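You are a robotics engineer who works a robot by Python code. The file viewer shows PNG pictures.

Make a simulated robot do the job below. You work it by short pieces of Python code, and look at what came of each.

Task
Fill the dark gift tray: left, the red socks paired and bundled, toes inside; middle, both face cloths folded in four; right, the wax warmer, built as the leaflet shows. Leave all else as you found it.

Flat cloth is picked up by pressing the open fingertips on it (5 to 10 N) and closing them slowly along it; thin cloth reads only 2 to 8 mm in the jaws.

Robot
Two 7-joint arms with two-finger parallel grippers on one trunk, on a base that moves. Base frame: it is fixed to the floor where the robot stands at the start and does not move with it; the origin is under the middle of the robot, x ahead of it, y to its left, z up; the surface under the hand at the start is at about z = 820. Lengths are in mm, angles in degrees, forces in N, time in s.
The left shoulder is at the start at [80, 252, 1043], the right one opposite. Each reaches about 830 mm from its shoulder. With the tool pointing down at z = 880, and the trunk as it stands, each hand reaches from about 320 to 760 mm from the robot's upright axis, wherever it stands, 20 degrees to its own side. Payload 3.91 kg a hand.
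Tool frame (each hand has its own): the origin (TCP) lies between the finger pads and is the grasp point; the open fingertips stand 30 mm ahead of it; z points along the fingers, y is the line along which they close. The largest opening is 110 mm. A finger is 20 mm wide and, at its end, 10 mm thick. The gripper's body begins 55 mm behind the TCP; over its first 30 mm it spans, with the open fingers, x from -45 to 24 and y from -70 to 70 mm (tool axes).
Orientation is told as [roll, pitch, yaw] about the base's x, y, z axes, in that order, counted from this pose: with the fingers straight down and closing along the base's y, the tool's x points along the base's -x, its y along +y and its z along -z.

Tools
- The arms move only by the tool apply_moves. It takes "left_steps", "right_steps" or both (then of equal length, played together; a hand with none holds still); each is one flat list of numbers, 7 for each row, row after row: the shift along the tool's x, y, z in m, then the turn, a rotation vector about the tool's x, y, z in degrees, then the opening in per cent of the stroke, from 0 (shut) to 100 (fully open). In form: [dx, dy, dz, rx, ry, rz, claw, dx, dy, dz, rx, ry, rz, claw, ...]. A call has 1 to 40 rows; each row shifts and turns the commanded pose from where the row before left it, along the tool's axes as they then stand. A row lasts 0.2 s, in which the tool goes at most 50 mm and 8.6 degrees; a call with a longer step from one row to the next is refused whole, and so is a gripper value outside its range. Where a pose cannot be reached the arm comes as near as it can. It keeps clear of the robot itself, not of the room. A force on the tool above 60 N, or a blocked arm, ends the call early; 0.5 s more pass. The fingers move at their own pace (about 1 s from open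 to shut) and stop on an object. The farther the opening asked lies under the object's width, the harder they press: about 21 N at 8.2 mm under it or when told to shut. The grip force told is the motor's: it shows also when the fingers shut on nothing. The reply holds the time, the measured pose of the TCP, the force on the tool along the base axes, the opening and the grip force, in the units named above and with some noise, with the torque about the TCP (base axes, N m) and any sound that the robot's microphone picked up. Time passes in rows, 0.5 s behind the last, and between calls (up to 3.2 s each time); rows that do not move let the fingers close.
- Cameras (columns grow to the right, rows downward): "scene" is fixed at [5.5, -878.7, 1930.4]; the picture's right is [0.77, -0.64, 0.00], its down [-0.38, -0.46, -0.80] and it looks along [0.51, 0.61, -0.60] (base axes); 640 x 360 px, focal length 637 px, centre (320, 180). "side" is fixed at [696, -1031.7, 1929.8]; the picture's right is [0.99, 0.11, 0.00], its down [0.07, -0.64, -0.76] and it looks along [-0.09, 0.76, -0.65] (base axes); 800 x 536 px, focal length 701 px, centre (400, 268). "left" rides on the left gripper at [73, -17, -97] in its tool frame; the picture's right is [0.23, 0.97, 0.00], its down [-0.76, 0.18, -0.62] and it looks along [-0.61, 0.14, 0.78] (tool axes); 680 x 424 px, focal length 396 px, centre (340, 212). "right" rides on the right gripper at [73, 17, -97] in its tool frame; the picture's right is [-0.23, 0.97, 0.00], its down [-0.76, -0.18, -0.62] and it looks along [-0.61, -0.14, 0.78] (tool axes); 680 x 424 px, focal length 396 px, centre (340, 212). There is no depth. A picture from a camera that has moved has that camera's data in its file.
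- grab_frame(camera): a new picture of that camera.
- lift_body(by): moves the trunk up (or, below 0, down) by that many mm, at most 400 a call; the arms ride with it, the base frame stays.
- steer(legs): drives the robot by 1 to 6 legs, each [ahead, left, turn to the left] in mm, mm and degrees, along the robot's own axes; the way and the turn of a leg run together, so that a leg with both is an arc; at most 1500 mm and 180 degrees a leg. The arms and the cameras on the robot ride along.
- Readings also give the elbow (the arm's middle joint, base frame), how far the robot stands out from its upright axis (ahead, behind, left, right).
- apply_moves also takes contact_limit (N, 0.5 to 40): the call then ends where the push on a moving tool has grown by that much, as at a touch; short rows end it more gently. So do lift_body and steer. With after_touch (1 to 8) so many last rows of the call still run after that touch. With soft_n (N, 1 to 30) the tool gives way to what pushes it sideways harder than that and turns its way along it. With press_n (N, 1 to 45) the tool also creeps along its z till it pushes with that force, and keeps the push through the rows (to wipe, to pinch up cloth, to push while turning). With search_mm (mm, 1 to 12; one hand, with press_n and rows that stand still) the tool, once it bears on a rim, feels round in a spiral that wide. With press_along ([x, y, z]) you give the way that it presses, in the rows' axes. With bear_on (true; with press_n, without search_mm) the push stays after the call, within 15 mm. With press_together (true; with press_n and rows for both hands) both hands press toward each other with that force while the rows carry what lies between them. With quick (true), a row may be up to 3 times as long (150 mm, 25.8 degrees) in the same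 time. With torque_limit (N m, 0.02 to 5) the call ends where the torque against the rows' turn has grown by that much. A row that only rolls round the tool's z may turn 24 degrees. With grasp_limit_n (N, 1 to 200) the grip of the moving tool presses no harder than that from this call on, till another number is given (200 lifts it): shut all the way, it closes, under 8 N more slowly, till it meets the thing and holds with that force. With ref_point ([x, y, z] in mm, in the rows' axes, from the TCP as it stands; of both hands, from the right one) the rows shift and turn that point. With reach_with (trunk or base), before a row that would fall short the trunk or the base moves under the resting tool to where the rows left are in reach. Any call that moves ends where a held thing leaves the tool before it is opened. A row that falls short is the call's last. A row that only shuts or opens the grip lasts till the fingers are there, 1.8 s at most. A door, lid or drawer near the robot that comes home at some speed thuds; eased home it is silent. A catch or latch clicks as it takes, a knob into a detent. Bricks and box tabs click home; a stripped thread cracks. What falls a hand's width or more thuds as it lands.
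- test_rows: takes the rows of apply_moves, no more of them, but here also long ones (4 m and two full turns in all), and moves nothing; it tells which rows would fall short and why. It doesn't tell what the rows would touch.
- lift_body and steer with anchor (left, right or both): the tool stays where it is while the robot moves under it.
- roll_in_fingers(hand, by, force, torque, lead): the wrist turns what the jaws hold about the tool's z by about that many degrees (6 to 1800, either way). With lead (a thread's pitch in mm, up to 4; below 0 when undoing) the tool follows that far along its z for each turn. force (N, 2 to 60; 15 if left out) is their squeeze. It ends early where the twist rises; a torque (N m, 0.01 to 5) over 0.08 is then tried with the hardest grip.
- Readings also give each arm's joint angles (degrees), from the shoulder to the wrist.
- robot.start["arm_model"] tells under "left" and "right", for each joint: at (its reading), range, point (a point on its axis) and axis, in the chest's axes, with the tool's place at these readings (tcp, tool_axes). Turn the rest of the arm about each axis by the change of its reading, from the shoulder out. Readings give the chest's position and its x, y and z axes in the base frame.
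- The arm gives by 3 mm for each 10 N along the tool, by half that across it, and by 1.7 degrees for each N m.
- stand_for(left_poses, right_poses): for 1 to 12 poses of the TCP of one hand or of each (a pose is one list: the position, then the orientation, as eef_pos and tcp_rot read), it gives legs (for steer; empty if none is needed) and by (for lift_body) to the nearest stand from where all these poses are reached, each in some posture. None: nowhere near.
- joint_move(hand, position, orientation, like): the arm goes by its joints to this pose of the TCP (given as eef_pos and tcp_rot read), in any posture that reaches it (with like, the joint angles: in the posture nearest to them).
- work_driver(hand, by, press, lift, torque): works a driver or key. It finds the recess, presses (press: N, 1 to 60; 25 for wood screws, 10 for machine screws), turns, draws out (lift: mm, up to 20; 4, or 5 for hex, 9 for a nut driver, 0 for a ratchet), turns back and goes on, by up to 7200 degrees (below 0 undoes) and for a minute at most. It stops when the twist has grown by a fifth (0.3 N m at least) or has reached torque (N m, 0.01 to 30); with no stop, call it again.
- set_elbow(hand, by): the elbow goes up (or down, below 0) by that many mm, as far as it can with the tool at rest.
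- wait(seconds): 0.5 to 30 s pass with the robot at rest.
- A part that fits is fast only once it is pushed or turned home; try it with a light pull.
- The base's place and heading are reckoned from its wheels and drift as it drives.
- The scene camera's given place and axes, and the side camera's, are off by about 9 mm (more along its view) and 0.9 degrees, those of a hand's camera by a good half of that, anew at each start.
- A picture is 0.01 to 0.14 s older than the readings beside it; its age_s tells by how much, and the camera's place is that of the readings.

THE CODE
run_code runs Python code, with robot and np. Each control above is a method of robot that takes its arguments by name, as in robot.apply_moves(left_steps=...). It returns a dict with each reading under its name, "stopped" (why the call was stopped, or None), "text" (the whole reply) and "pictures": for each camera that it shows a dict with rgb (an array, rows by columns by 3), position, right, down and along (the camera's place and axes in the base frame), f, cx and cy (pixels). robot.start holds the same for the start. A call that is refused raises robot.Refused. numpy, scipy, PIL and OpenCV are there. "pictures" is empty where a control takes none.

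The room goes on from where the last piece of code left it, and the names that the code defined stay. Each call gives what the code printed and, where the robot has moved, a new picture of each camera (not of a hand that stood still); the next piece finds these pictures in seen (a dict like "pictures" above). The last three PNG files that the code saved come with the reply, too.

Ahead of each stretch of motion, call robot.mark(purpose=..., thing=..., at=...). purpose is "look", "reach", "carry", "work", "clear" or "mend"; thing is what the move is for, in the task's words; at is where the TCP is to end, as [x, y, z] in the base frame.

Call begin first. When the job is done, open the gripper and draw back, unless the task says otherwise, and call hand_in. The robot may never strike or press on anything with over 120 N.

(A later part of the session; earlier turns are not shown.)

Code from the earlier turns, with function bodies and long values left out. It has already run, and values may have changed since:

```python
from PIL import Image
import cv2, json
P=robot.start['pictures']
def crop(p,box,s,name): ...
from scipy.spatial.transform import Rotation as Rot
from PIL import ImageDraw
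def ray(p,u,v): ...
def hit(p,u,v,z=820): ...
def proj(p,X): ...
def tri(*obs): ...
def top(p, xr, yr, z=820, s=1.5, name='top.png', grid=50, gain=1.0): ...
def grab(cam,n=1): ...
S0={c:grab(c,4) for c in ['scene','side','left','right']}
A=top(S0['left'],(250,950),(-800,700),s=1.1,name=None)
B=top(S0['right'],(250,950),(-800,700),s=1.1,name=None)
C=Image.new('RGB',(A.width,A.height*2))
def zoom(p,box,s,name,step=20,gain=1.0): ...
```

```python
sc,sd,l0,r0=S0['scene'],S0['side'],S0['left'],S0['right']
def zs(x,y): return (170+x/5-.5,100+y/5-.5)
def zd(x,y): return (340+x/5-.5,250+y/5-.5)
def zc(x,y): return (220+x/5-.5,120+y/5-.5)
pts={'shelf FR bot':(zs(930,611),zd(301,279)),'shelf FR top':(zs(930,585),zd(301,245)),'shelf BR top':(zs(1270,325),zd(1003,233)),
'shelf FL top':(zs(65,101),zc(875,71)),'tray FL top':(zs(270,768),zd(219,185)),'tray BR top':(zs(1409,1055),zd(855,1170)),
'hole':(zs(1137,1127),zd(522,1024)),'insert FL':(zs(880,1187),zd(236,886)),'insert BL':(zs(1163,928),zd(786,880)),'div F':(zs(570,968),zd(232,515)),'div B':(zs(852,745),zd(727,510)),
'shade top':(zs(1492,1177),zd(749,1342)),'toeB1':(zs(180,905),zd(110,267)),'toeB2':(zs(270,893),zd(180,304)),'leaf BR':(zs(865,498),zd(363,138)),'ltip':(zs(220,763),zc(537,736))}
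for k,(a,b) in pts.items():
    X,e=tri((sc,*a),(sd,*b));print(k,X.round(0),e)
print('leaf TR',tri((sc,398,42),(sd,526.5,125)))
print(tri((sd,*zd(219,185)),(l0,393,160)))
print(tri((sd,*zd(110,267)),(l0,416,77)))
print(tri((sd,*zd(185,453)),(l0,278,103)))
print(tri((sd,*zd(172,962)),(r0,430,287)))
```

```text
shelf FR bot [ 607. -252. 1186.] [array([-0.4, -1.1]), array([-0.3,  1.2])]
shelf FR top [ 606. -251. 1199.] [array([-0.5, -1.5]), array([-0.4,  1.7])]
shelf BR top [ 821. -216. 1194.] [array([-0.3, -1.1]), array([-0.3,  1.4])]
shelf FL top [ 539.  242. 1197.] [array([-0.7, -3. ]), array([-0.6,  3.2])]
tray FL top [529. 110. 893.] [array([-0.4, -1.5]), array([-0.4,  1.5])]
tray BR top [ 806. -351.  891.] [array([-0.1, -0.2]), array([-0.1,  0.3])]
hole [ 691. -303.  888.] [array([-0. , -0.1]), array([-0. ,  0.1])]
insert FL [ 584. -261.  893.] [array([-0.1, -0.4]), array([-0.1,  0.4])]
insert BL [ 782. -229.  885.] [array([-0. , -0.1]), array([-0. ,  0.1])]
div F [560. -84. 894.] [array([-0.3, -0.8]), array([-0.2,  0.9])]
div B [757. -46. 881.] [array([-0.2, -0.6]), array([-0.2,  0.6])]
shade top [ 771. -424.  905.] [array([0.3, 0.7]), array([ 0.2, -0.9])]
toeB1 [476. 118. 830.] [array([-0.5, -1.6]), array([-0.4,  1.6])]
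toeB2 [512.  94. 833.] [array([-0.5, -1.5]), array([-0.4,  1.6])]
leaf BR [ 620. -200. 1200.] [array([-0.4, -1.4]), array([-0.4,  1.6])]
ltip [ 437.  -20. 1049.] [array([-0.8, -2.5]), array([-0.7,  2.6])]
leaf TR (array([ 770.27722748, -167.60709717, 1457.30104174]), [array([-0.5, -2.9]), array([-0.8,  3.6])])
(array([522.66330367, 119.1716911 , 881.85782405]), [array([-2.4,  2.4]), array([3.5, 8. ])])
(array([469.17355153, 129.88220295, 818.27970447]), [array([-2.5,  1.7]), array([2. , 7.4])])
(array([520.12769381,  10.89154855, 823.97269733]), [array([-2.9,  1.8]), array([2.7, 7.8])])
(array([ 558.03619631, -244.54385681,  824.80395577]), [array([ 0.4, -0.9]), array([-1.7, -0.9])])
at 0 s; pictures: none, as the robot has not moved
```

```python
from scipy.spatial.transform import Slerp
from scipy.interpolate import CubicSpline, PchipInterpolator
R0=np.diag([-1.,1.,-1.])
TH=8.0
RT=Rot.from_euler('z',TH,degrees=True).as_matrix()
def B(a,l,z): return RT@np.array([a,l,z],float)      # table axes -> base
def T(X): return np.asarray(X,float)@RT               # base -> table axes
def rpy2R(r): return Rot.from_euler('xyz',r,degrees=True).as_matrix()@R0
def R2rpy(R): return Rot.from_matrix(R@R0.T).as_euler('xyz',degrees=True)
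def ori(yaw=0,tilt=0,tdir=0):
    # yaw about vertical (table axes); fingers leaned by tilt towards heading tdir (table axes)
    ax=np.array([np.sin(np.radians(tdir)),-np.cos(np.radians(tdir)),0])
    return RT@Rot.from_rotvec(ax*np.radians(tilt)).as_matrix()@Rot.from_euler('z',yaw,degrees=True).as_matrix()@R0
ST={'r':dict(robot.start),'claw':{'left':100.,'right':100.}}
LOG=[]
def upd(r,show=True):
    ST['r']=r; LOG.append(r)
    if show: status()
    return r
def pose(h): return np.array(ST['r'][h+'_eef_pos'],float),rpy2R(ST['r'][h+'_tcp_rot'])
def status():
    r=ST['r']
    print('t',r['clock'],'stopped:',r['stopped'],'base',r['robot x, y, heading'],'chest z',r['chest position'][2])
    for h in ('left','right'):
        p,R=pose(h)
        print(' ',h,'tcpT',T(p).round(1),'tipT',T(p+30*R[:,2]).round(1),'rpy',r[h+'_tcp_rot'],'F',r[h+'_contact_force'],'gap',r[h+'_finger_gap'],'grip',r[h+'_grip_force'],'elbT',T(r[h+'_elbow']).round(0),'q',np.round(r[h+'_joint angles']).astype(int).tolist())
    known=('clock','left_','right_','trunk travel','robot x','stands out','chest')
    for ln in r['text'].split('\n'):
        if ln and not ln.startswith(known): print('  >>',ln)
def rows_from(p0,R0_,seq):
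    out=[];p,R=p0,R0_
    for q,Q,c in seq:
        out+=list(R.T@(q-p)/1000)+list(Rot.from_matrix(R.T@Q).as_rotvec(degrees=True))+[float(np.clip(c,0,100))]
        p,R=q,Q
    return [float(x) for x in out]
def dense(h,wps,off=30,start=None):
    # wps: list of (point (base) of the spot 'off' mm ahead of the TCP, R or None, claw or None)
    p,R=start if start else pose(h); pts=[p+off*R[:,2]];Rs=[R];cs=[ST['claw'][h]]
    for q,Q,c in wps:
        pts.append(pts[-1] if q is None else np.array(q,float));Rs.append(Rs[-1] if Q is None else Q);cs.append(cs[-1] if c is None else c)
    return np.array(pts),Rs,np.array(cs)
def plan(paths,v=40,w=7.5,off=30,ease=True,nmin=1,start=None):
    D={h:dense(h,wp,off,(start or {}).get(h)) for h,wp in paths.items()}
    n=len(next(iter(paths.values())))
    seg=np.zeros(n)
    for h,(pts,Rs,cs) in D.items():
        for i in range(n):
            ang=np.degrees(Rot.from_matrix(Rs[i].T@Rs[i+1]).magnitude())
            seg[i]=max(seg[i],np.linalg.norm(pts[i+1]-pts[i])/v,ang/w,0.3)
    t=np.r_[0,np.cumsum(seg)]
    N=max(nmin,int(np.ceil(t[-1]+(1.5 if ease else 0))))
    while True:
        if ease and N>=4:
            sp=np.ones(N);sp[0]=sp[-1]=0.45;sp[1]=sp[-2]=0.85
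        else: sp=np.ones(N)
        ts=np.cumsum(sp)/sp.sum()*t[-1];ts[-1]=t[-1]
        res={};ok=True
        for h,(pts,Rs,cs) in D.items():
            f=PchipInterpolator(t,T(pts));sl=Slerp(t,Rot.from_matrix(np.array(Rs)))
            Q=sl(np.clip(ts,0,t[-1])).as_matrix();P_=f(ts)@RT.T-off*Q[:,:,2];C=np.interp(ts,t,cs)
            p,R=(start or {}).get(h) or pose(h)
            rows=rows_from(p,R,zip(P_,Q,C));a=np.array(rows).reshape(-1,7)
            if np.linalg.norm(a[:,:3],axis=1).max()>0.0495 or np.linalg.norm(a[:,3:6],axis=1).max()>8.5: ok=False
            res[h+'_steps']=rows
        if ok: return res
        N+=1
def run(res,show=True,**kw):
    n=len(next(iter(res.values())))//7
    for i in range(0,n,40):
        part={k:v[i*7:(i+40)*7] for k,v in res.items()}
        r=robot.apply_moves(**part,**kw)
        for k,v in part.items(): ST['claw'][k[:-6]]=v[-1]
        upd(r,show and (i+40>=n or r['stopped']))
        if r['stopped']: break
    return r
def go(paths,v=40,w=7.5,off=30,ease=True,nmin=1,hold=0,show=True,**kw):
    res=plan(paths,v,w,off,ease,nmin)
    for k in res: res[k]=res[k]+[0.,0.,0.,0.,0.,0.,res[k][-1]]*hold
    return run(res,show,**kw)
def test(paths,**kw):
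    r=robot.test_rows(**plan(paths,**kw)); print(r['text'])
def topT(p,ar,lr,z=820,s=2,name='top.png',grid=50,gain=1.0):
    q=dict(p)
    for k in ('position','right','down','along'): q[k]=T(p[k])
    return top(q,ar,lr,z,s,name,grid,gain)
def PP(a,l,z,R): return [float(x) for x in B(a,l,z)]+[float(x) for x in R2rpy(R)]
print('leg',T(hit(sd,248,219,785)),T(hit(sd,257,287,500)),'corner',T(hit(sd,235,211,820)))
print(robot.stand_for(left_poses=[PP(590,390,850,ori(0)),PP(400,400,850,ori(0)),PP(480,400,970,ori(0))],right_poses=[PP(545,95,850,ori(0)),PP(365,105,850,ori(0)),PP(450,105,970,ori(0))]))
topT(sd,(200,800),(-560,560),s=1.4,name='a.png',gain=1.2)
```

```text
leg [169.20921873 450.015738   785.        ] [151.50363685 488.27650578 500.        ] corner [140.48156283 439.63829234 820.        ]
{'stopped': None, 'text': 'legs: [[0.0, 150.0, 0.0], [0.0, 0.0, 15.0]]\nby: 0.0', 'legs': [[0.0, 150.0, 0.0], [0.0, 0.0, 15.0]], 'by': 0.0, 'pictures': {}}
at 0 s; pictures: scene, side, a.png
```

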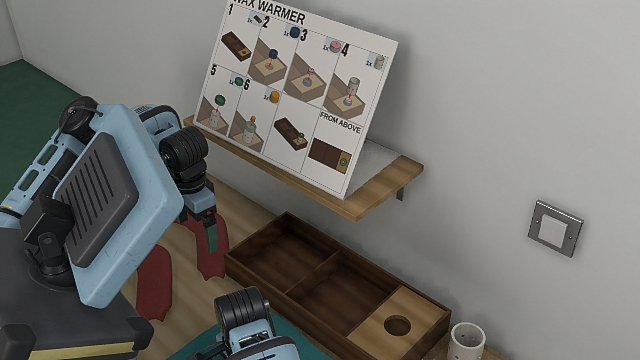

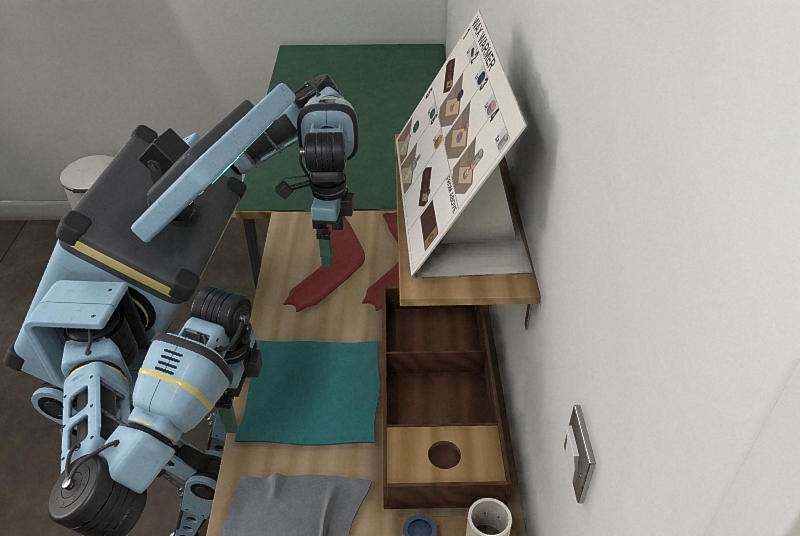

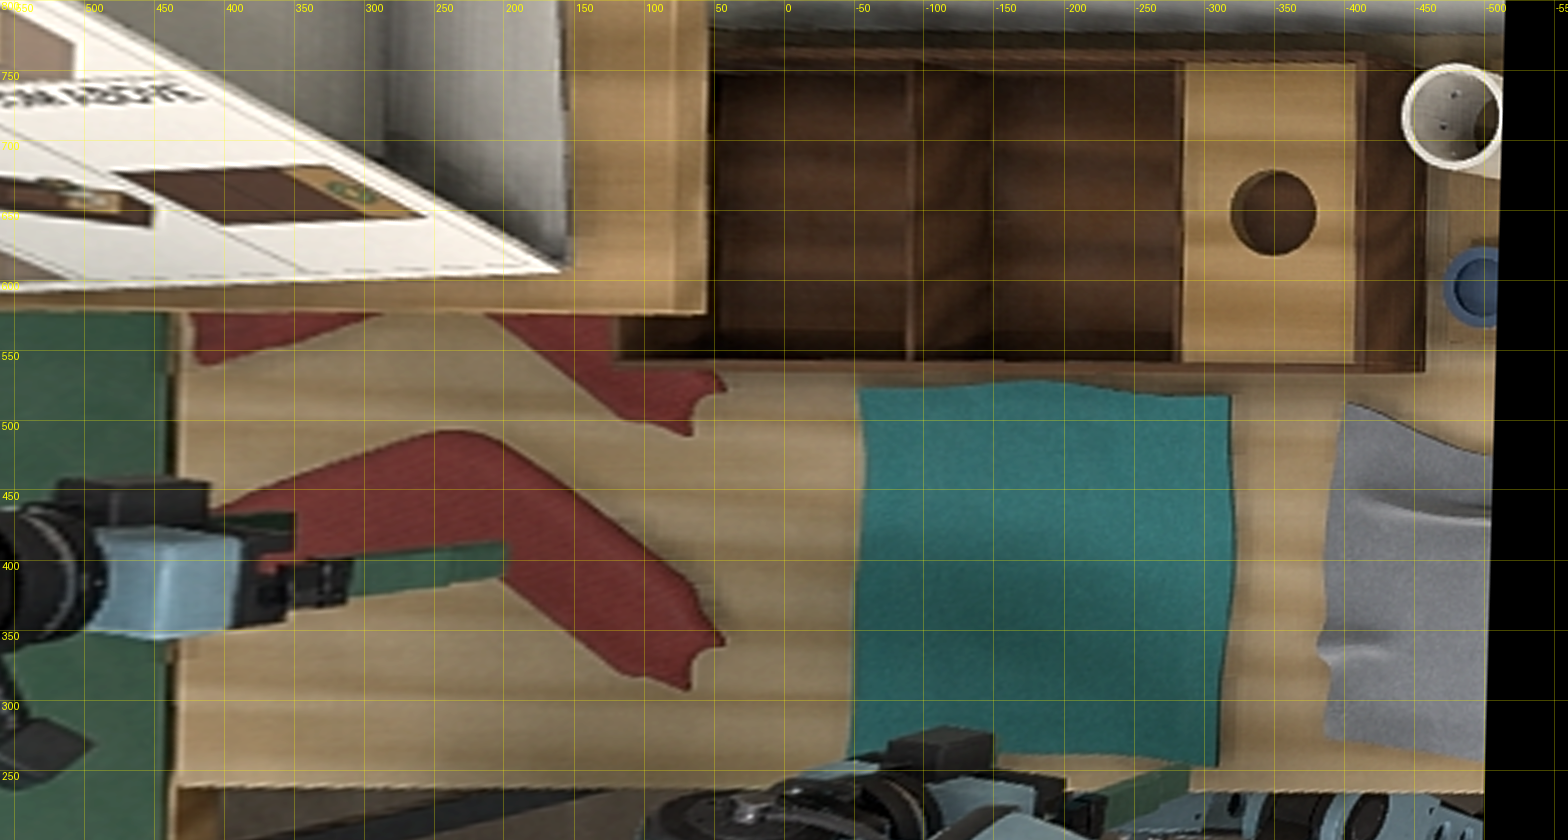

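```python
def hyp(paths,stand,v=49,w=8.4):
    # test paths (given for a hypothetical stand (a,l,heading in table axes)) from the present stand
    bx,by,bh=ST['r']['robot x, y, heading']
    Rn=Rot.from_euler('z',bh,degrees=True).as_matrix();Rh=Rot.from_euler('z',stand[2]+TH,degrees=True).as_matrix()
    M=Rn@Rh.T;o=B(stand[0],stand[1],0)
    for h,wp in paths.items():
        p,R=pose(h);seq=[(M@(q-30*Q[:,2]-o)+[bx,by,0],M@Q,50) for q,Q,c in wp]
        r=robot.test_rows(**{h+'_steps':rows_from(p,R,seq)});print(h,r['text'])
L=[(B(585,395,900),ori(17),40),(B(585,395,822),ori(17),40),(B(540,395,940),ori(17),40),(B(500,395,940),ori(17),40),(B(400,395,825),ori(17),40)]
Rr=[(B(500,85,930),ori(-38),40),(B(530,85,822),ori(-38),40),(B(480,85,940),ori(-38),40),(B(450,85,940),ori(-38),40),(B(348,85,825),ori(-38),40)]
for s in [(-10,140,0),(-50,140,0),(-20,180,0)]:
    print(s);hyp({'left':L,'right':Rr},s)
```

```text
(-10, 140, 0)
left every row is in reach
right right hand would fall short: row 5 (row 5: the arm would meet the other arm; short by 144.0 mm and 0.0 degrees; another posture of the arm reaches the last pose; with reach_with the robot looks for a place from which the rows are in reach)
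(-50, 140, 0)
left every row is in reach
right right hand would fall short: row 5 (row 5: the arm would meet the other arm; short by 84.0 mm and 0.0 degrees; another posture of the arm reaches the last pose; with reach_with the robot looks for a place from which the rows are in reach)
(-20, 180, 0)
left every row is in reach
right every row is in reach
at 0 s; pictures: scene, side
```

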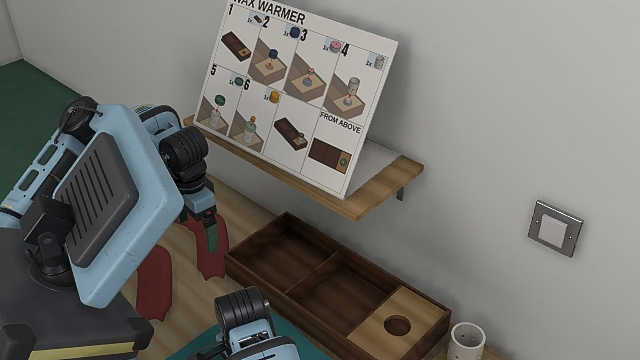

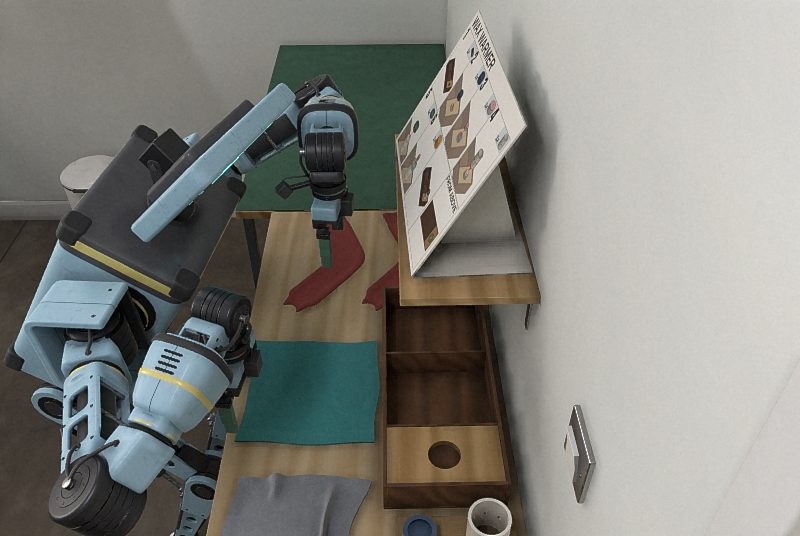

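```python
def drive_to(a,l,hd=0,**kw):
    bx,by,bh=ST['r']['robot x, y, heading']
    d=B(a,l,0)[:2]-[bx,by];turn=TH+hd-bh;m=np.radians(bh+turn/2)
    leg=[float(d[0]*np.cos(m)+d[1]*np.sin(m)),float(-d[0]*np.sin(m)+d[1]*np.cos(m)),float(turn)]
    print('leg',np.round(leg,1));return upd(robot.steer(legs=[leg],**kw))
def mark(purpose,thing,at): robot.mark(purpose=purpose,thing=thing,at=[float(round(x,1)) for x in at])
mark('reach','red socks',B(393,185,1078))
r=drive_to(-35,140)
print(r['stands out'])
```

```text
leg [-47.6 138.3   7.9]
t 2.1 stopped: None base [-57.7, 132.4, 7.9] chest z 1054.1
  left tcpT [ 390.1  183.4 1077.5] tipT [ 390.3  183.4 1047.5] rpy [0.1, -0.4, 7.7] F [-0.2, -0.1, 0.0] gap 110.1 grip 0.1 elbT [ 321.  477. 1208.] q [154, 20, -87, 99, -60, 98, -99]
  right tcpT [ 290.3 -141.6  980.8] tipT [ 290.4 -141.4  950.8] rpy [0.3, -0.1, 8.4] F [0.0, 0.2, -0.1] gap 110.1 grip 0.0 elbT [ 187. -414. 1065.] q [126, 69, -63, 139, 114, -108, 74]
[470.0, 320.0, 400.0, 620.0]
at 2 s; pictures: scene, right, left, side
```

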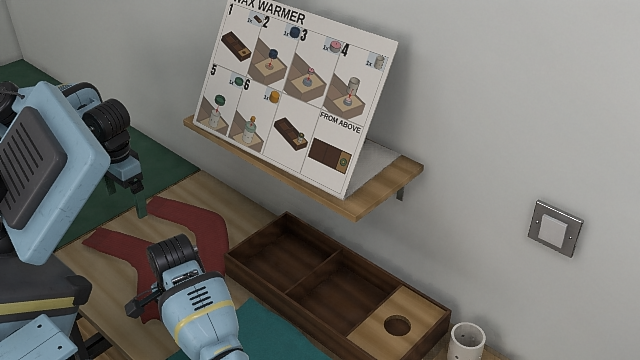

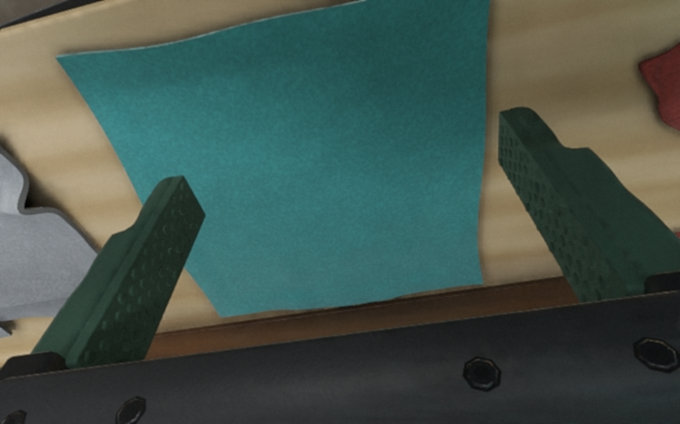

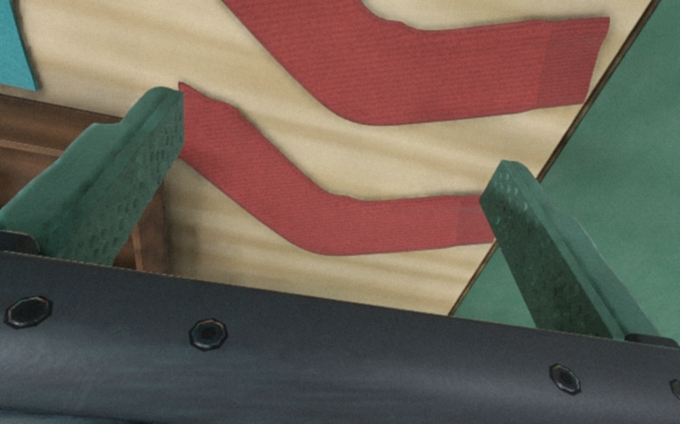

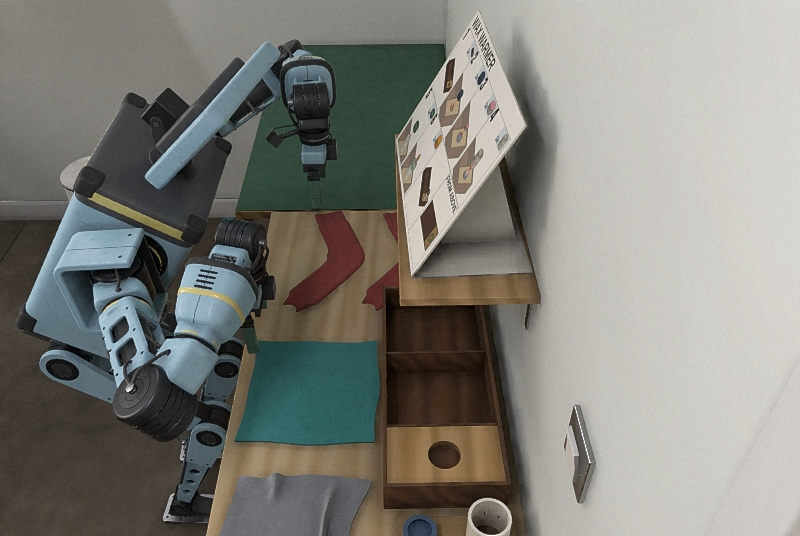

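```python
S1={c:grab(c,4) for c in ['scene','side','left','right']}
for h in ('left','right'):
    p,R=pose(h);c=S1[h]
    print(h,'cam in tool',(R.T@(c['position']-p)).round(2),[(R.T@c[k]).round(4) for k in ('right','down','along')])
    print(proj(c,[p+R@np.array(q) for q in [(10,-55,30),(-10,-55,30),(10,55,30),(-10,55,30)]]).round(1))
ims=[zoom(S1['left'],(140,70,220,180),5,None,10,1.6),zoom(S1['left'],(460,130,540,240),5,None,10,1.6),zoom(S1['right'],(150,150,230,260),5,None,10,1.8),zoom(S1['right'],(470,90,550,200),5,None,10,1.8)]
def hcat(ims,name):
    C=Image.new('RGB',(sum(i.width for i in ims),max(i.height for i in ims)));x=0
    for i in ims: C.paste(i,(x,0));x+=i.width
    if name: C.save(name)
    return C
hcat(ims,'a.png')
hcat([topT(S1[c],(230,720),(-80,470),z=822,s=1.5,name=None,gain=1.2) for c in ('left','side')],'b.png')
hcat([topT(S1['scene'],(230,720),(-80,470),z=822,s=1.5,name=None,gain=1.3),topT(S1['right'],(230,720),(-430,120),z=822,s=1.5,name=None,gain=1.2)],'c.png')
```

```text
left cam in tool [ 75.07 -15.22 -97.25] [array([ 2.274e-01,  9.738e-01, -1.000e-04]), array([-0.7623,  0.1778, -0.6223]), array([-0.606 ,  0.1416,  0.7828])]
[[180.9 103.1]
 [181.8 153.7]
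 [482.6 166.5]
 [460.6 207.4]]
right cam in tool [ 74.13  16.94 -97.24] [array([-2.263e-01,  9.740e-01,  9.000e-04]), array([-0.7623, -0.1766, -0.6228]), array([-0.6065, -0.1417,  0.7824])]
[[192.1 164.9]
 [214.5 206. ]
 [494.  101.5]
 [493.5 152.4]]
at 2 s; pictures: a.png, b.png, c.png
```

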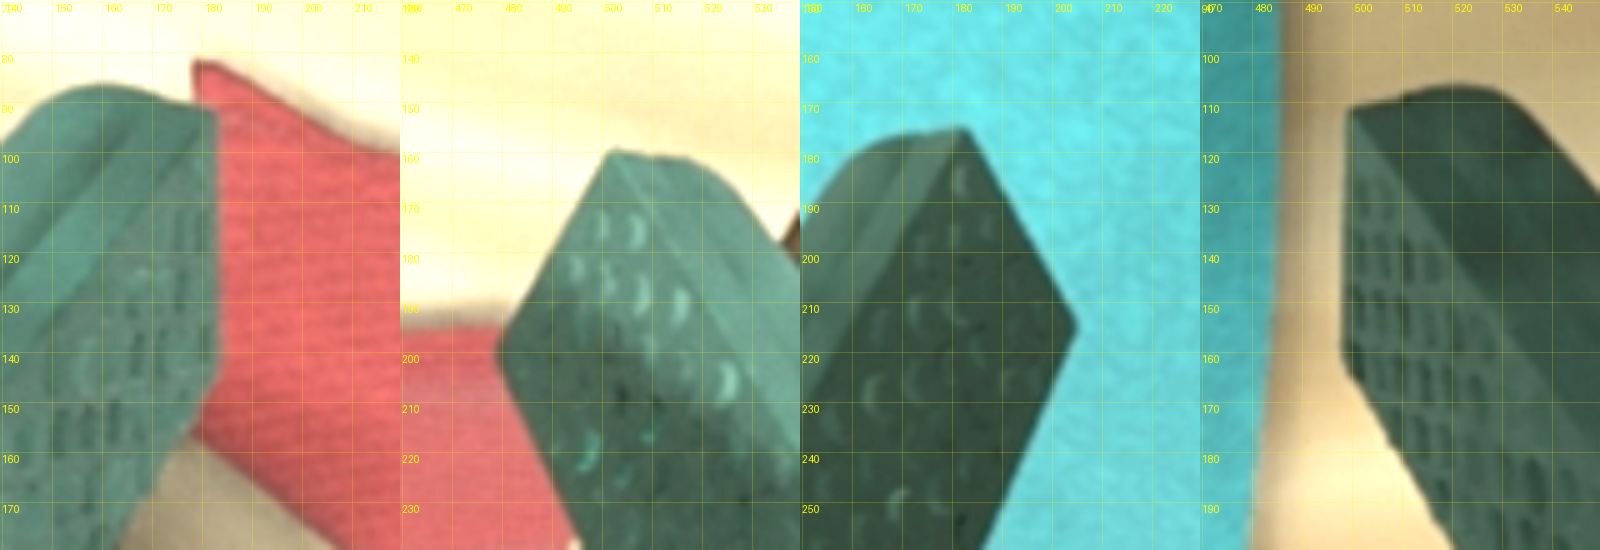

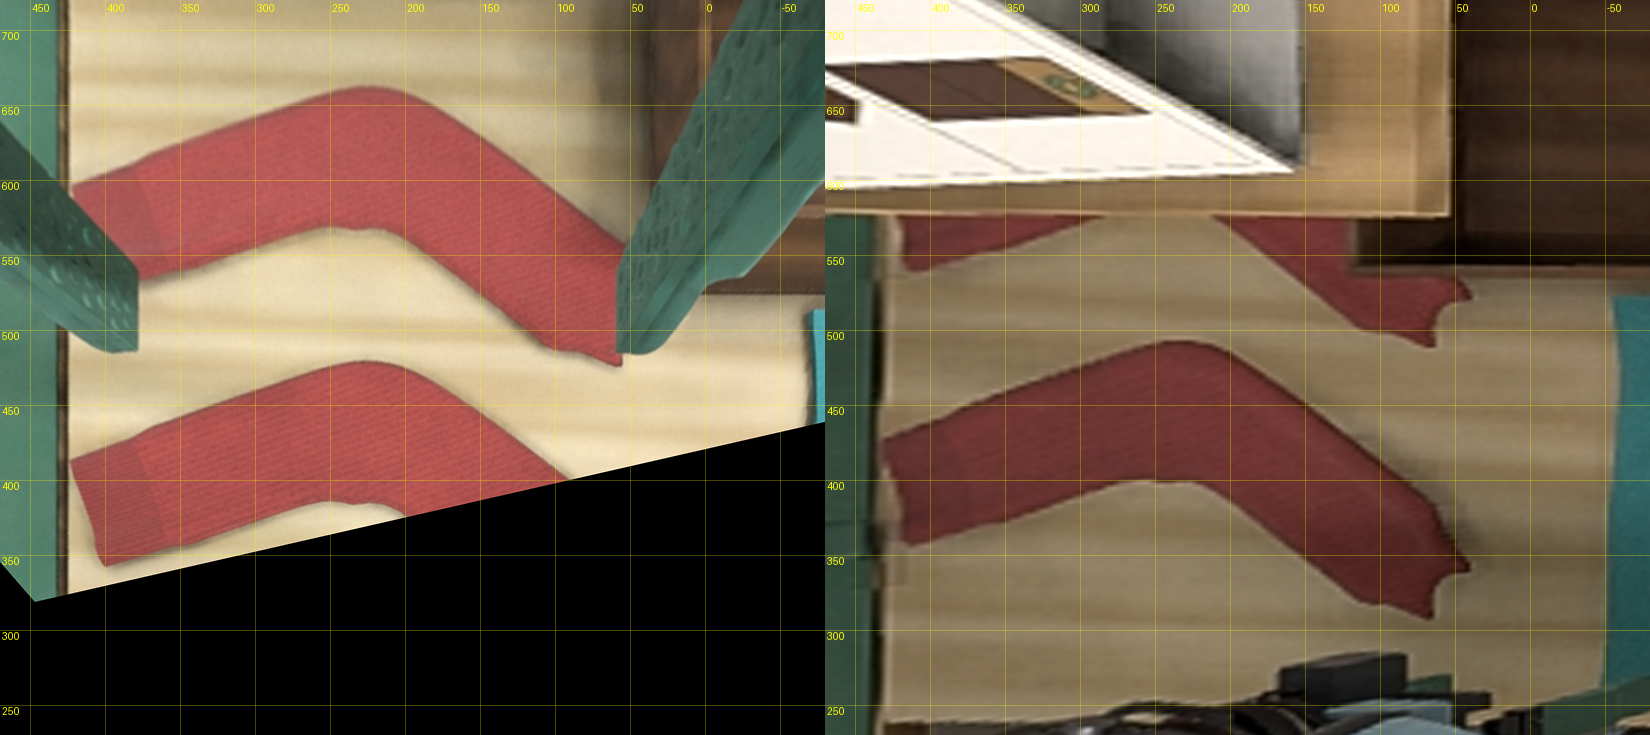

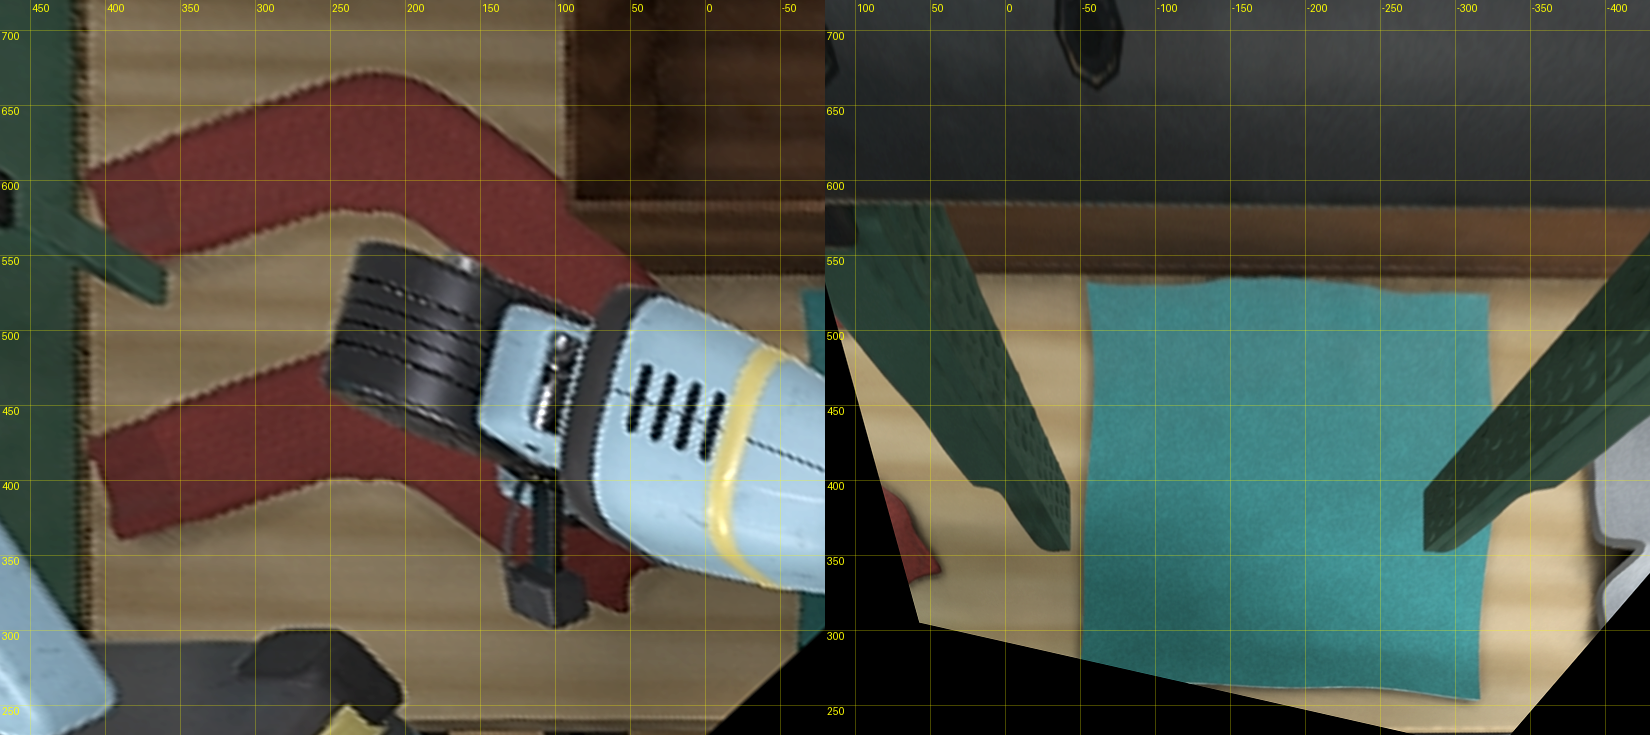

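```python
from scipy.optimize import least_squares
TIPS=np.array([(10,-55,30),(-10,-55,30),(10,55,30),(-10,55,30)],float)
OBS={'left':np.array([(182.5,92),(183.3,144.5),(501.5,159.5),(478.7,199.5)]),'right':np.array([(182.5,175),(205,215),(499,111.5),(497.7,160.5)])}
NOM={}
for h in ('left','right'):
    p,R=pose(h);c=S1[h]
    NOM[h]=dict(position=R.T@(c['position']-p),right=R.T@c['right'],down=R.T@c['down'],along=R.T@c['along'],f=c['f'],cx=c['cx'],cy=c['cy'])
def adj(c,x):
    # x: shift (3) and turn (3, deg) in the camera's own axes
    M=np.array([c['right'],c['down'],c['along']],float).T;M2=M@Rot.from_rotvec(np.radians(x[3:6])).as_matrix()
    d=dict(c);d['position']=np.array(c['position'])+M@np.array(x[:3]);d['right'],d['down'],d['along']=M2.T;d['cx']=c['cx']-.5;d['cy']=c['cy']-.5;return d
CAL={'scene':np.zeros(6),'side':np.zeros(6)}
for h in ('left','right'):
    f=lambda x:np.r_[((proj(adj(NOM[h],x),TIPS)-OBS[h])/0.5).ravel(),x[:3]/3,x[3:]/0.35]
    s=least_squares(f,np.zeros(6));CAL[h]=s.x;print(h,s.x.round(2),(s.fun[:8]*.5).round(1),adj(NOM[h],s.x)['position'].round(1))
def cal(cam,p): return adj(p,CAL[cam])
def G(cam,n=3): 
    p=grab(cam,n);q=cal(cam,p);q['raw']=p;q['r']=ST['r'];return q
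L0,R0c,L1,R1=cal('left',S0['left']),cal('right',S0['right']),cal('left',S1['left']),cal('right',S1['right'])
print('teal FL corner',T(hit(L0,278,103,822)),T(hit(L1,36,90,822)),T(hit(R1,483,284,822)),T(hit(sd,*zd(185,453),822)))
print('teal FR corner',T(hit(R0c,430,287,822)),T(hit(R1,220,317,822)),T(hit(sd,*zd(172,962),822)))
print('toeB',T(hit(L0,416,77,822)),T(hit(L1,178.3,81.5,822)),T(hit(sd,*zd(110,267),822)))
hcat([topT(c,(300,700),(-80,470),z=822,s=1.5,name=None,gain=1.1) for c in (L0,L1)],'b.png')
```

```text
left [-3.39  0.29  7.93 -0.59 -0.3   0.2 ] [ 0.  -0.9  0.5  1.   0.5 -1.7 -1.2  1.9] [ 69.3 -17.3 -91.2]
right [-0.05 -5.32  6.34 -0.38  0.38 -0.13] [-0.4 -1.   1.   1.  -0.2 -1.5 -0.4  1.7] [ 74.3  16.9 -89. ]
teal FL corner [517.30318789 -67.49917368 822.        ] [519.48057866 -71.33571644 822.        ] [527.78175009 -52.70775883 822.        ] [522.87921018 -54.54379347 822.        ]
teal FR corner [ 519.37834995 -315.86293831  822.        ] [ 519.84293192 -314.73510356  822.        ] [ 517.65827028 -319.80802064  822.        ]
toeB [483.12399859  54.68823865 822.        ] [483.43022365  54.69754427 822.        ] [488.4136041   64.78061338 822.        ]
at 2 s; pictures: b.png
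```

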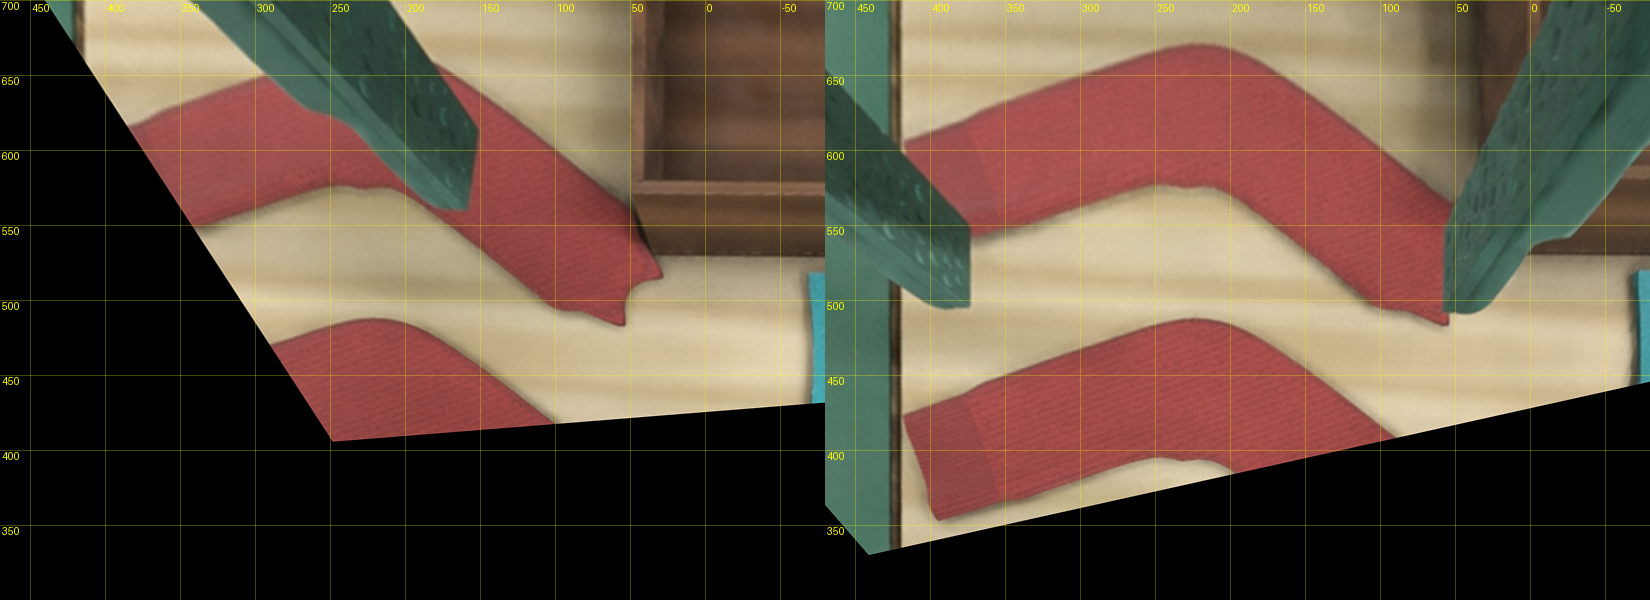

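```python
C36=36/110*100
Lp=[(B(500,300,950),ori(10),60),(B(579,380,872),ori(17),C36)]
Rp=[(B(430,10,912),ori(-24),60),(B(532,85,872),ori(-38),C36)]
test({'left':Lp,'right':Rp})
mark('reach','red socks',B(579,380,902))
r=go({'left':Lp,'right':Rp})
def cross(I,a,l,ar,lr,s,col=(0,255,255)):
    D=ImageDraw.Draw(I);x=(lr[1]-l)*s;y=(ar[1]-a)*s;D.line([(x-6,y),(x+6,y)],fill=col);D.line([(x,y-6),(x,y+6)],fill=col)
def local(h,z=822,rad=130,s=3,name=None,p=None,ctr=None,gain=1.1,grid=20):
    c=p or G(h);P_,R=pose(h);t=T(P_+30*R[:,2]) if ctr is None else ctr
    ar=(t[0]-rad,t[0]+rad);lr=(t[1]-rad,t[1]+rad)
    I=topT(c,ar,lr,z=z,s=s,name=None,grid=grid,gain=gain);cross(I,t[0],t[1],ar,lr,s)
    if name:I.save(name)
    return I
hcat([local('left'),local('right')],'a.png')
```

```text
every row is in reach
t 4.9 stopped: None base [-57.9, 132.6, 7.9] chest z 1055.0
  left tcpT [579.2 379.9 902. ] tipT [579.1 380.  872. ] rpy [0.2, 0.2, 24.8] F [0.0, -0.1, 0.1] gap 35.8 grip 0.1 elbT [ 328.  557. 1096.] q [135, 35, -101, 77, -80, 88, -123]
  right tcpT [531.2  85.3 902.4] tipT [531.2  85.4 872.4] rpy [0.1, 0.2, -29.8] F [0.2, 0.0, 0.2] gap 35.8 grip 0.1 elbT [ 370. -176. 1058.] q [125, 16, -84, 80, 91, -96, 102]
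  >> left joints allow a turn about the tool's z of: [50.0, -300.0]
  >> right joints allow a turn about the tool's z of: [70.0, -270.0]
at 5 s; pictures: scene, right, left, side, a.png
```

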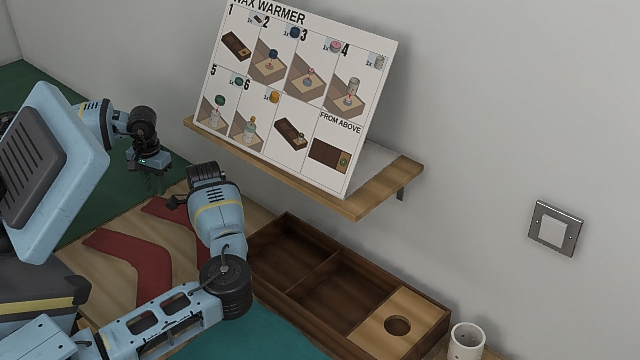

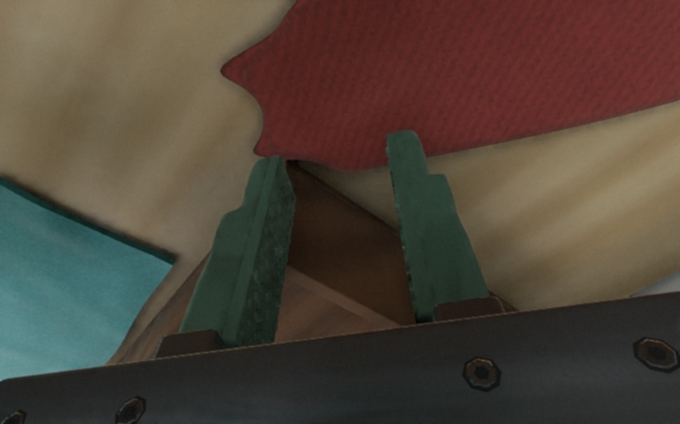

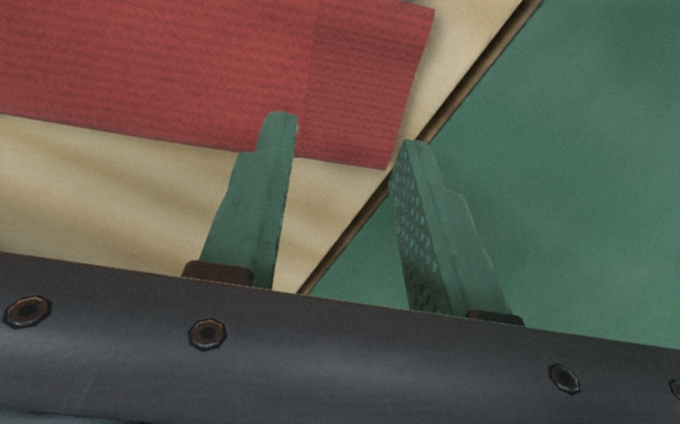

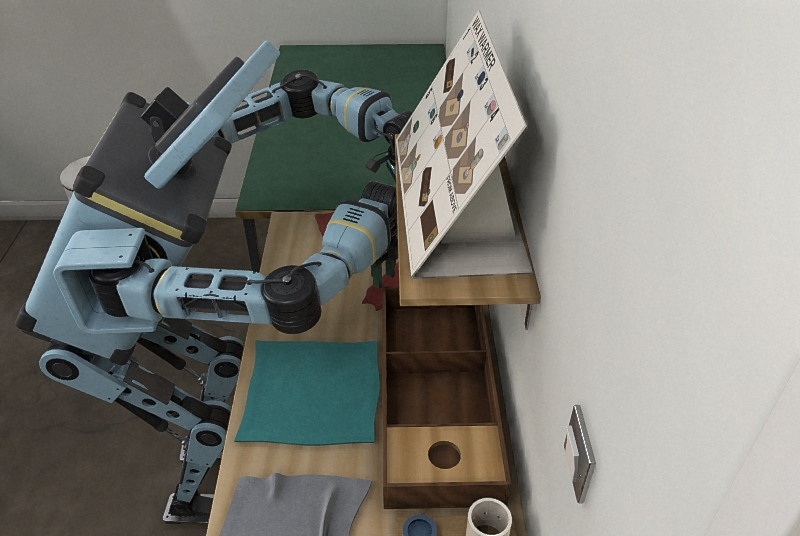

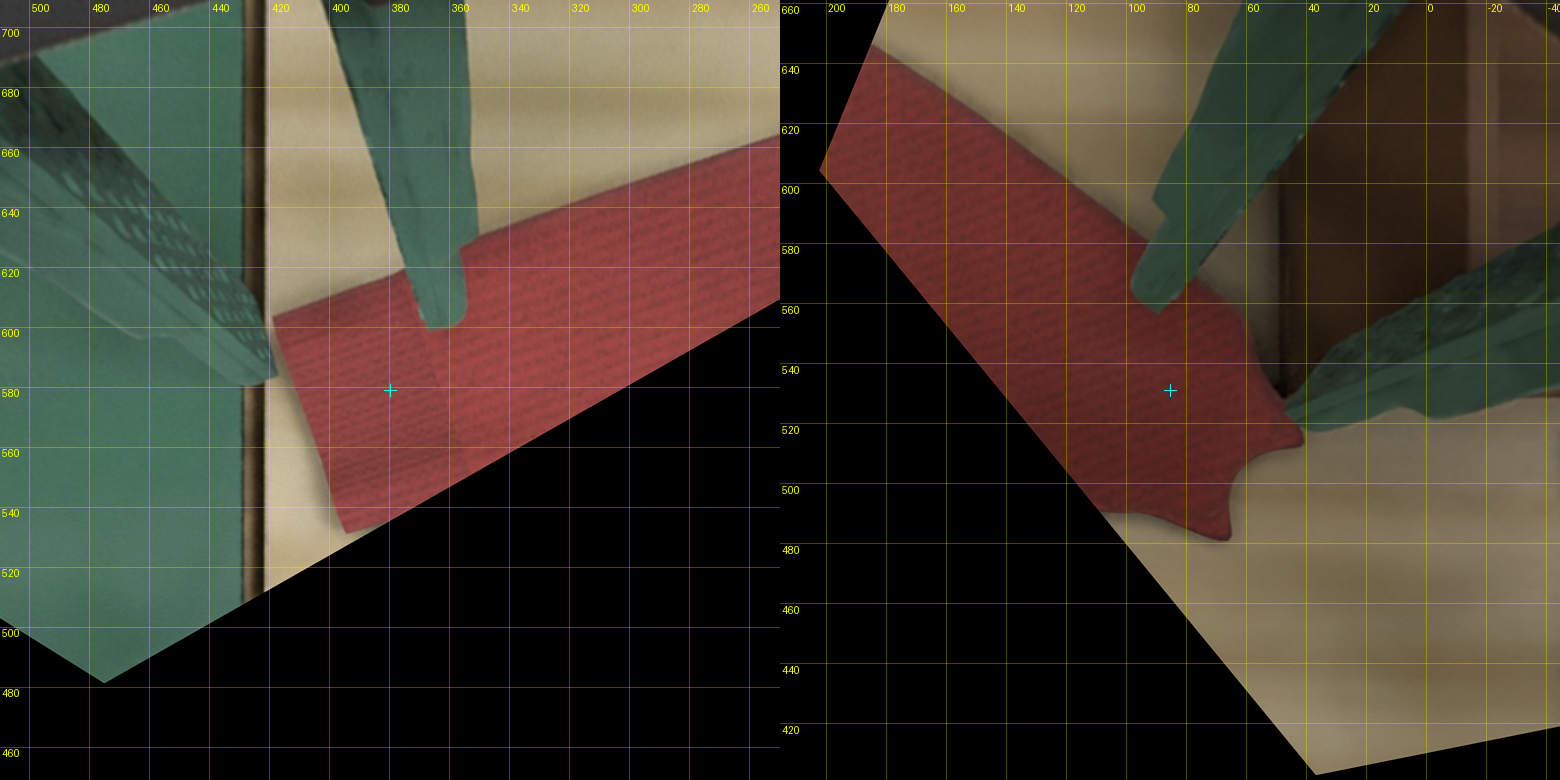

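```python
def still(hs,claws):
    # claws: dict hand -> list of openings
    return {h+'_steps':[x for c in claws[h] for x in (0.,0.,0.,0.,0.,0.,float(c))] for h in hs}
def pinch(hs,n=7,pre=5,cl=7,post=3,**kw):
    cs={h:[ST['claw'][h]]*pre+list(np.linspace(ST['claw'][h],0,cl+1)[1:])+[0]*post for h in hs}
    return run(still(hs,cs),press_n=n,**kw)
mark('reach','red socks',B(576,379,853))
r=go({'left':[(B(576,379,830),ori(17),C36)],'right':[(B(526,86,830),ori(-38),C36)]},v=25)
r=run(still(['left','right'],{'left':[C36]*6,'right':[C36]*6}),press_n=7)
```

```text
t 6.2 stopped: None base [-57.8, 132.6, 7.9] chest z 1055.0
  left tcpT [575.6 379.1 859.8] tipT [575.6 379.  829.8] rpy [-0.2, -0.1, 25.3] F [0.1, -0.2, 0.2] gap 35.8 grip 0.1 elbT [ 327.  562. 1076.] q [131, 36, -102, 79, -82, 84, -121]
  right tcpT [526.3  85.5 859.4] tipT [526.5  85.4 829.4] rpy [0.1, -0.3, -30.2] F [0.1, 0.1, 0.2] gap 35.8 grip 0.0 elbT [ 369. -180. 1034.] q [121, 17, -86, 82, 87, -93, 104]
  >> left joints allow a turn about the tool's z of: [50.0, -300.0]
  >> right joints allow a turn about the tool's z of: [70.0, -270.0]
t 7.5 stopped: None base [-57.8, 132.6, 7.9] chest z 1055.2
  left tcpT [575.6 379.  856.7] tipT [575.8 378.9 826.7] rpy [-0.2, -0.3, 25.4] F [-0.5, 0.6, 9.1] gap 35.8 grip 0.0 elbT [ 327.  562. 1074.] q [131, 36, -102, 79, -83, 84, -121]
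  right tcpT [526.2  85.4 851.4] tipT [526.5  85.4 821.4] rpy [0.4, -0.5, -30.3] F [0.6, -0.5, 7.1] gap 35.8 grip 0.0 elbT [ 370. -181. 1029.] q [120, 17, -86, 82, 86, -92, 104]
  >> left joints allow a turn about the tool's z of: [50.0, -290.0]
  >> right joints allow a turn about the tool's z of: [70.0, -270.0]
at 8 s; pictures: scene, right, left, side
```

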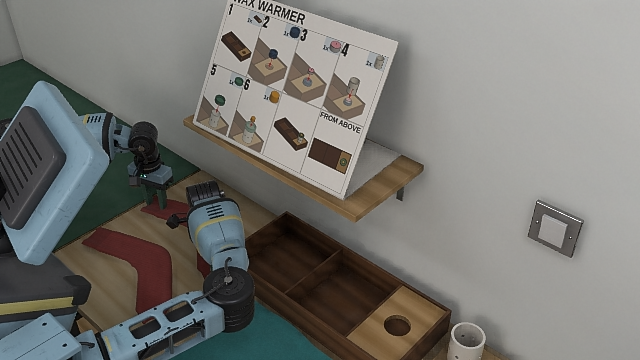

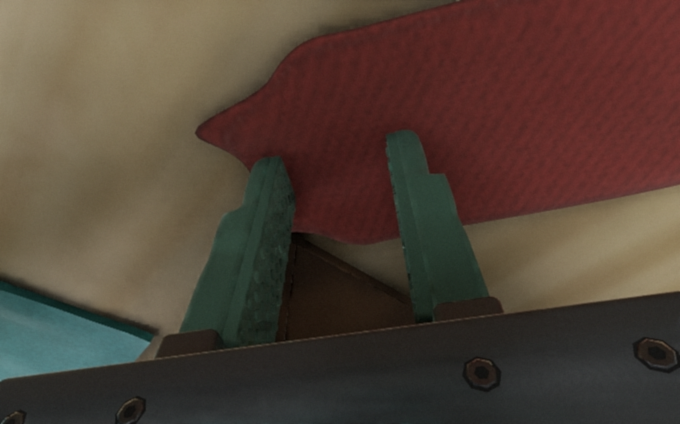

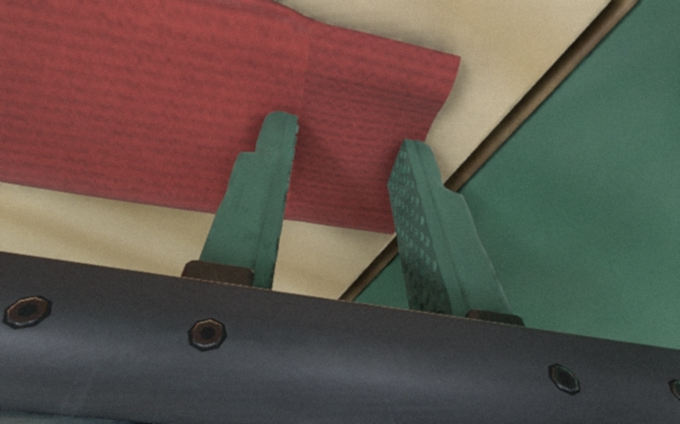

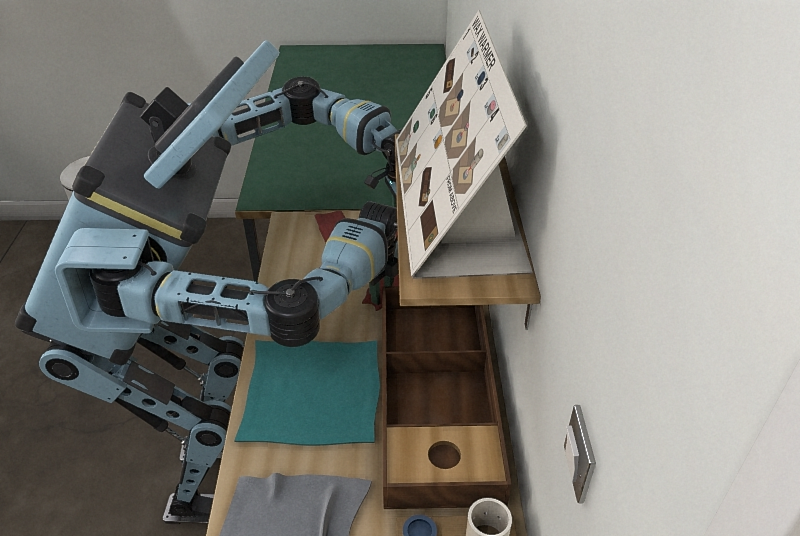

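```python
r=pinch(['left','right'],pre=0,cl=7,post=3)
```

```text
t 15.7 stopped: None base [-57.9, 132.6, 7.9] chest z 1055.1
  left tcpT [575.5 378.3 856.9] tipT [575.8 378.2 826.9] rpy [-0.3, -0.5, 25.1] F [-1.5, -1.2, 7.8] gap 5.4 grip 3.5 elbT [ 327.  562. 1074.] q [130, 36, -101, 79, -83, 84, -121]
  right tcpT [525.9  86.3 851.2] tipT [526.1  86.4 821.2] rpy [0.2, -0.2, -30.2] F [1.4, 0.5, 7.0] gap 5.1 grip 2.1 elbT [ 370. -179. 1028.] q [120, 16, -86, 82, 86, -92, 103]
  >> left joints allow a turn about the tool's z of: [50.0, -290.0]
  >> right joints allow a turn about the tool's z of: [70.0, -270.0]
at 16 s; pictures: scene, right, left, side
```

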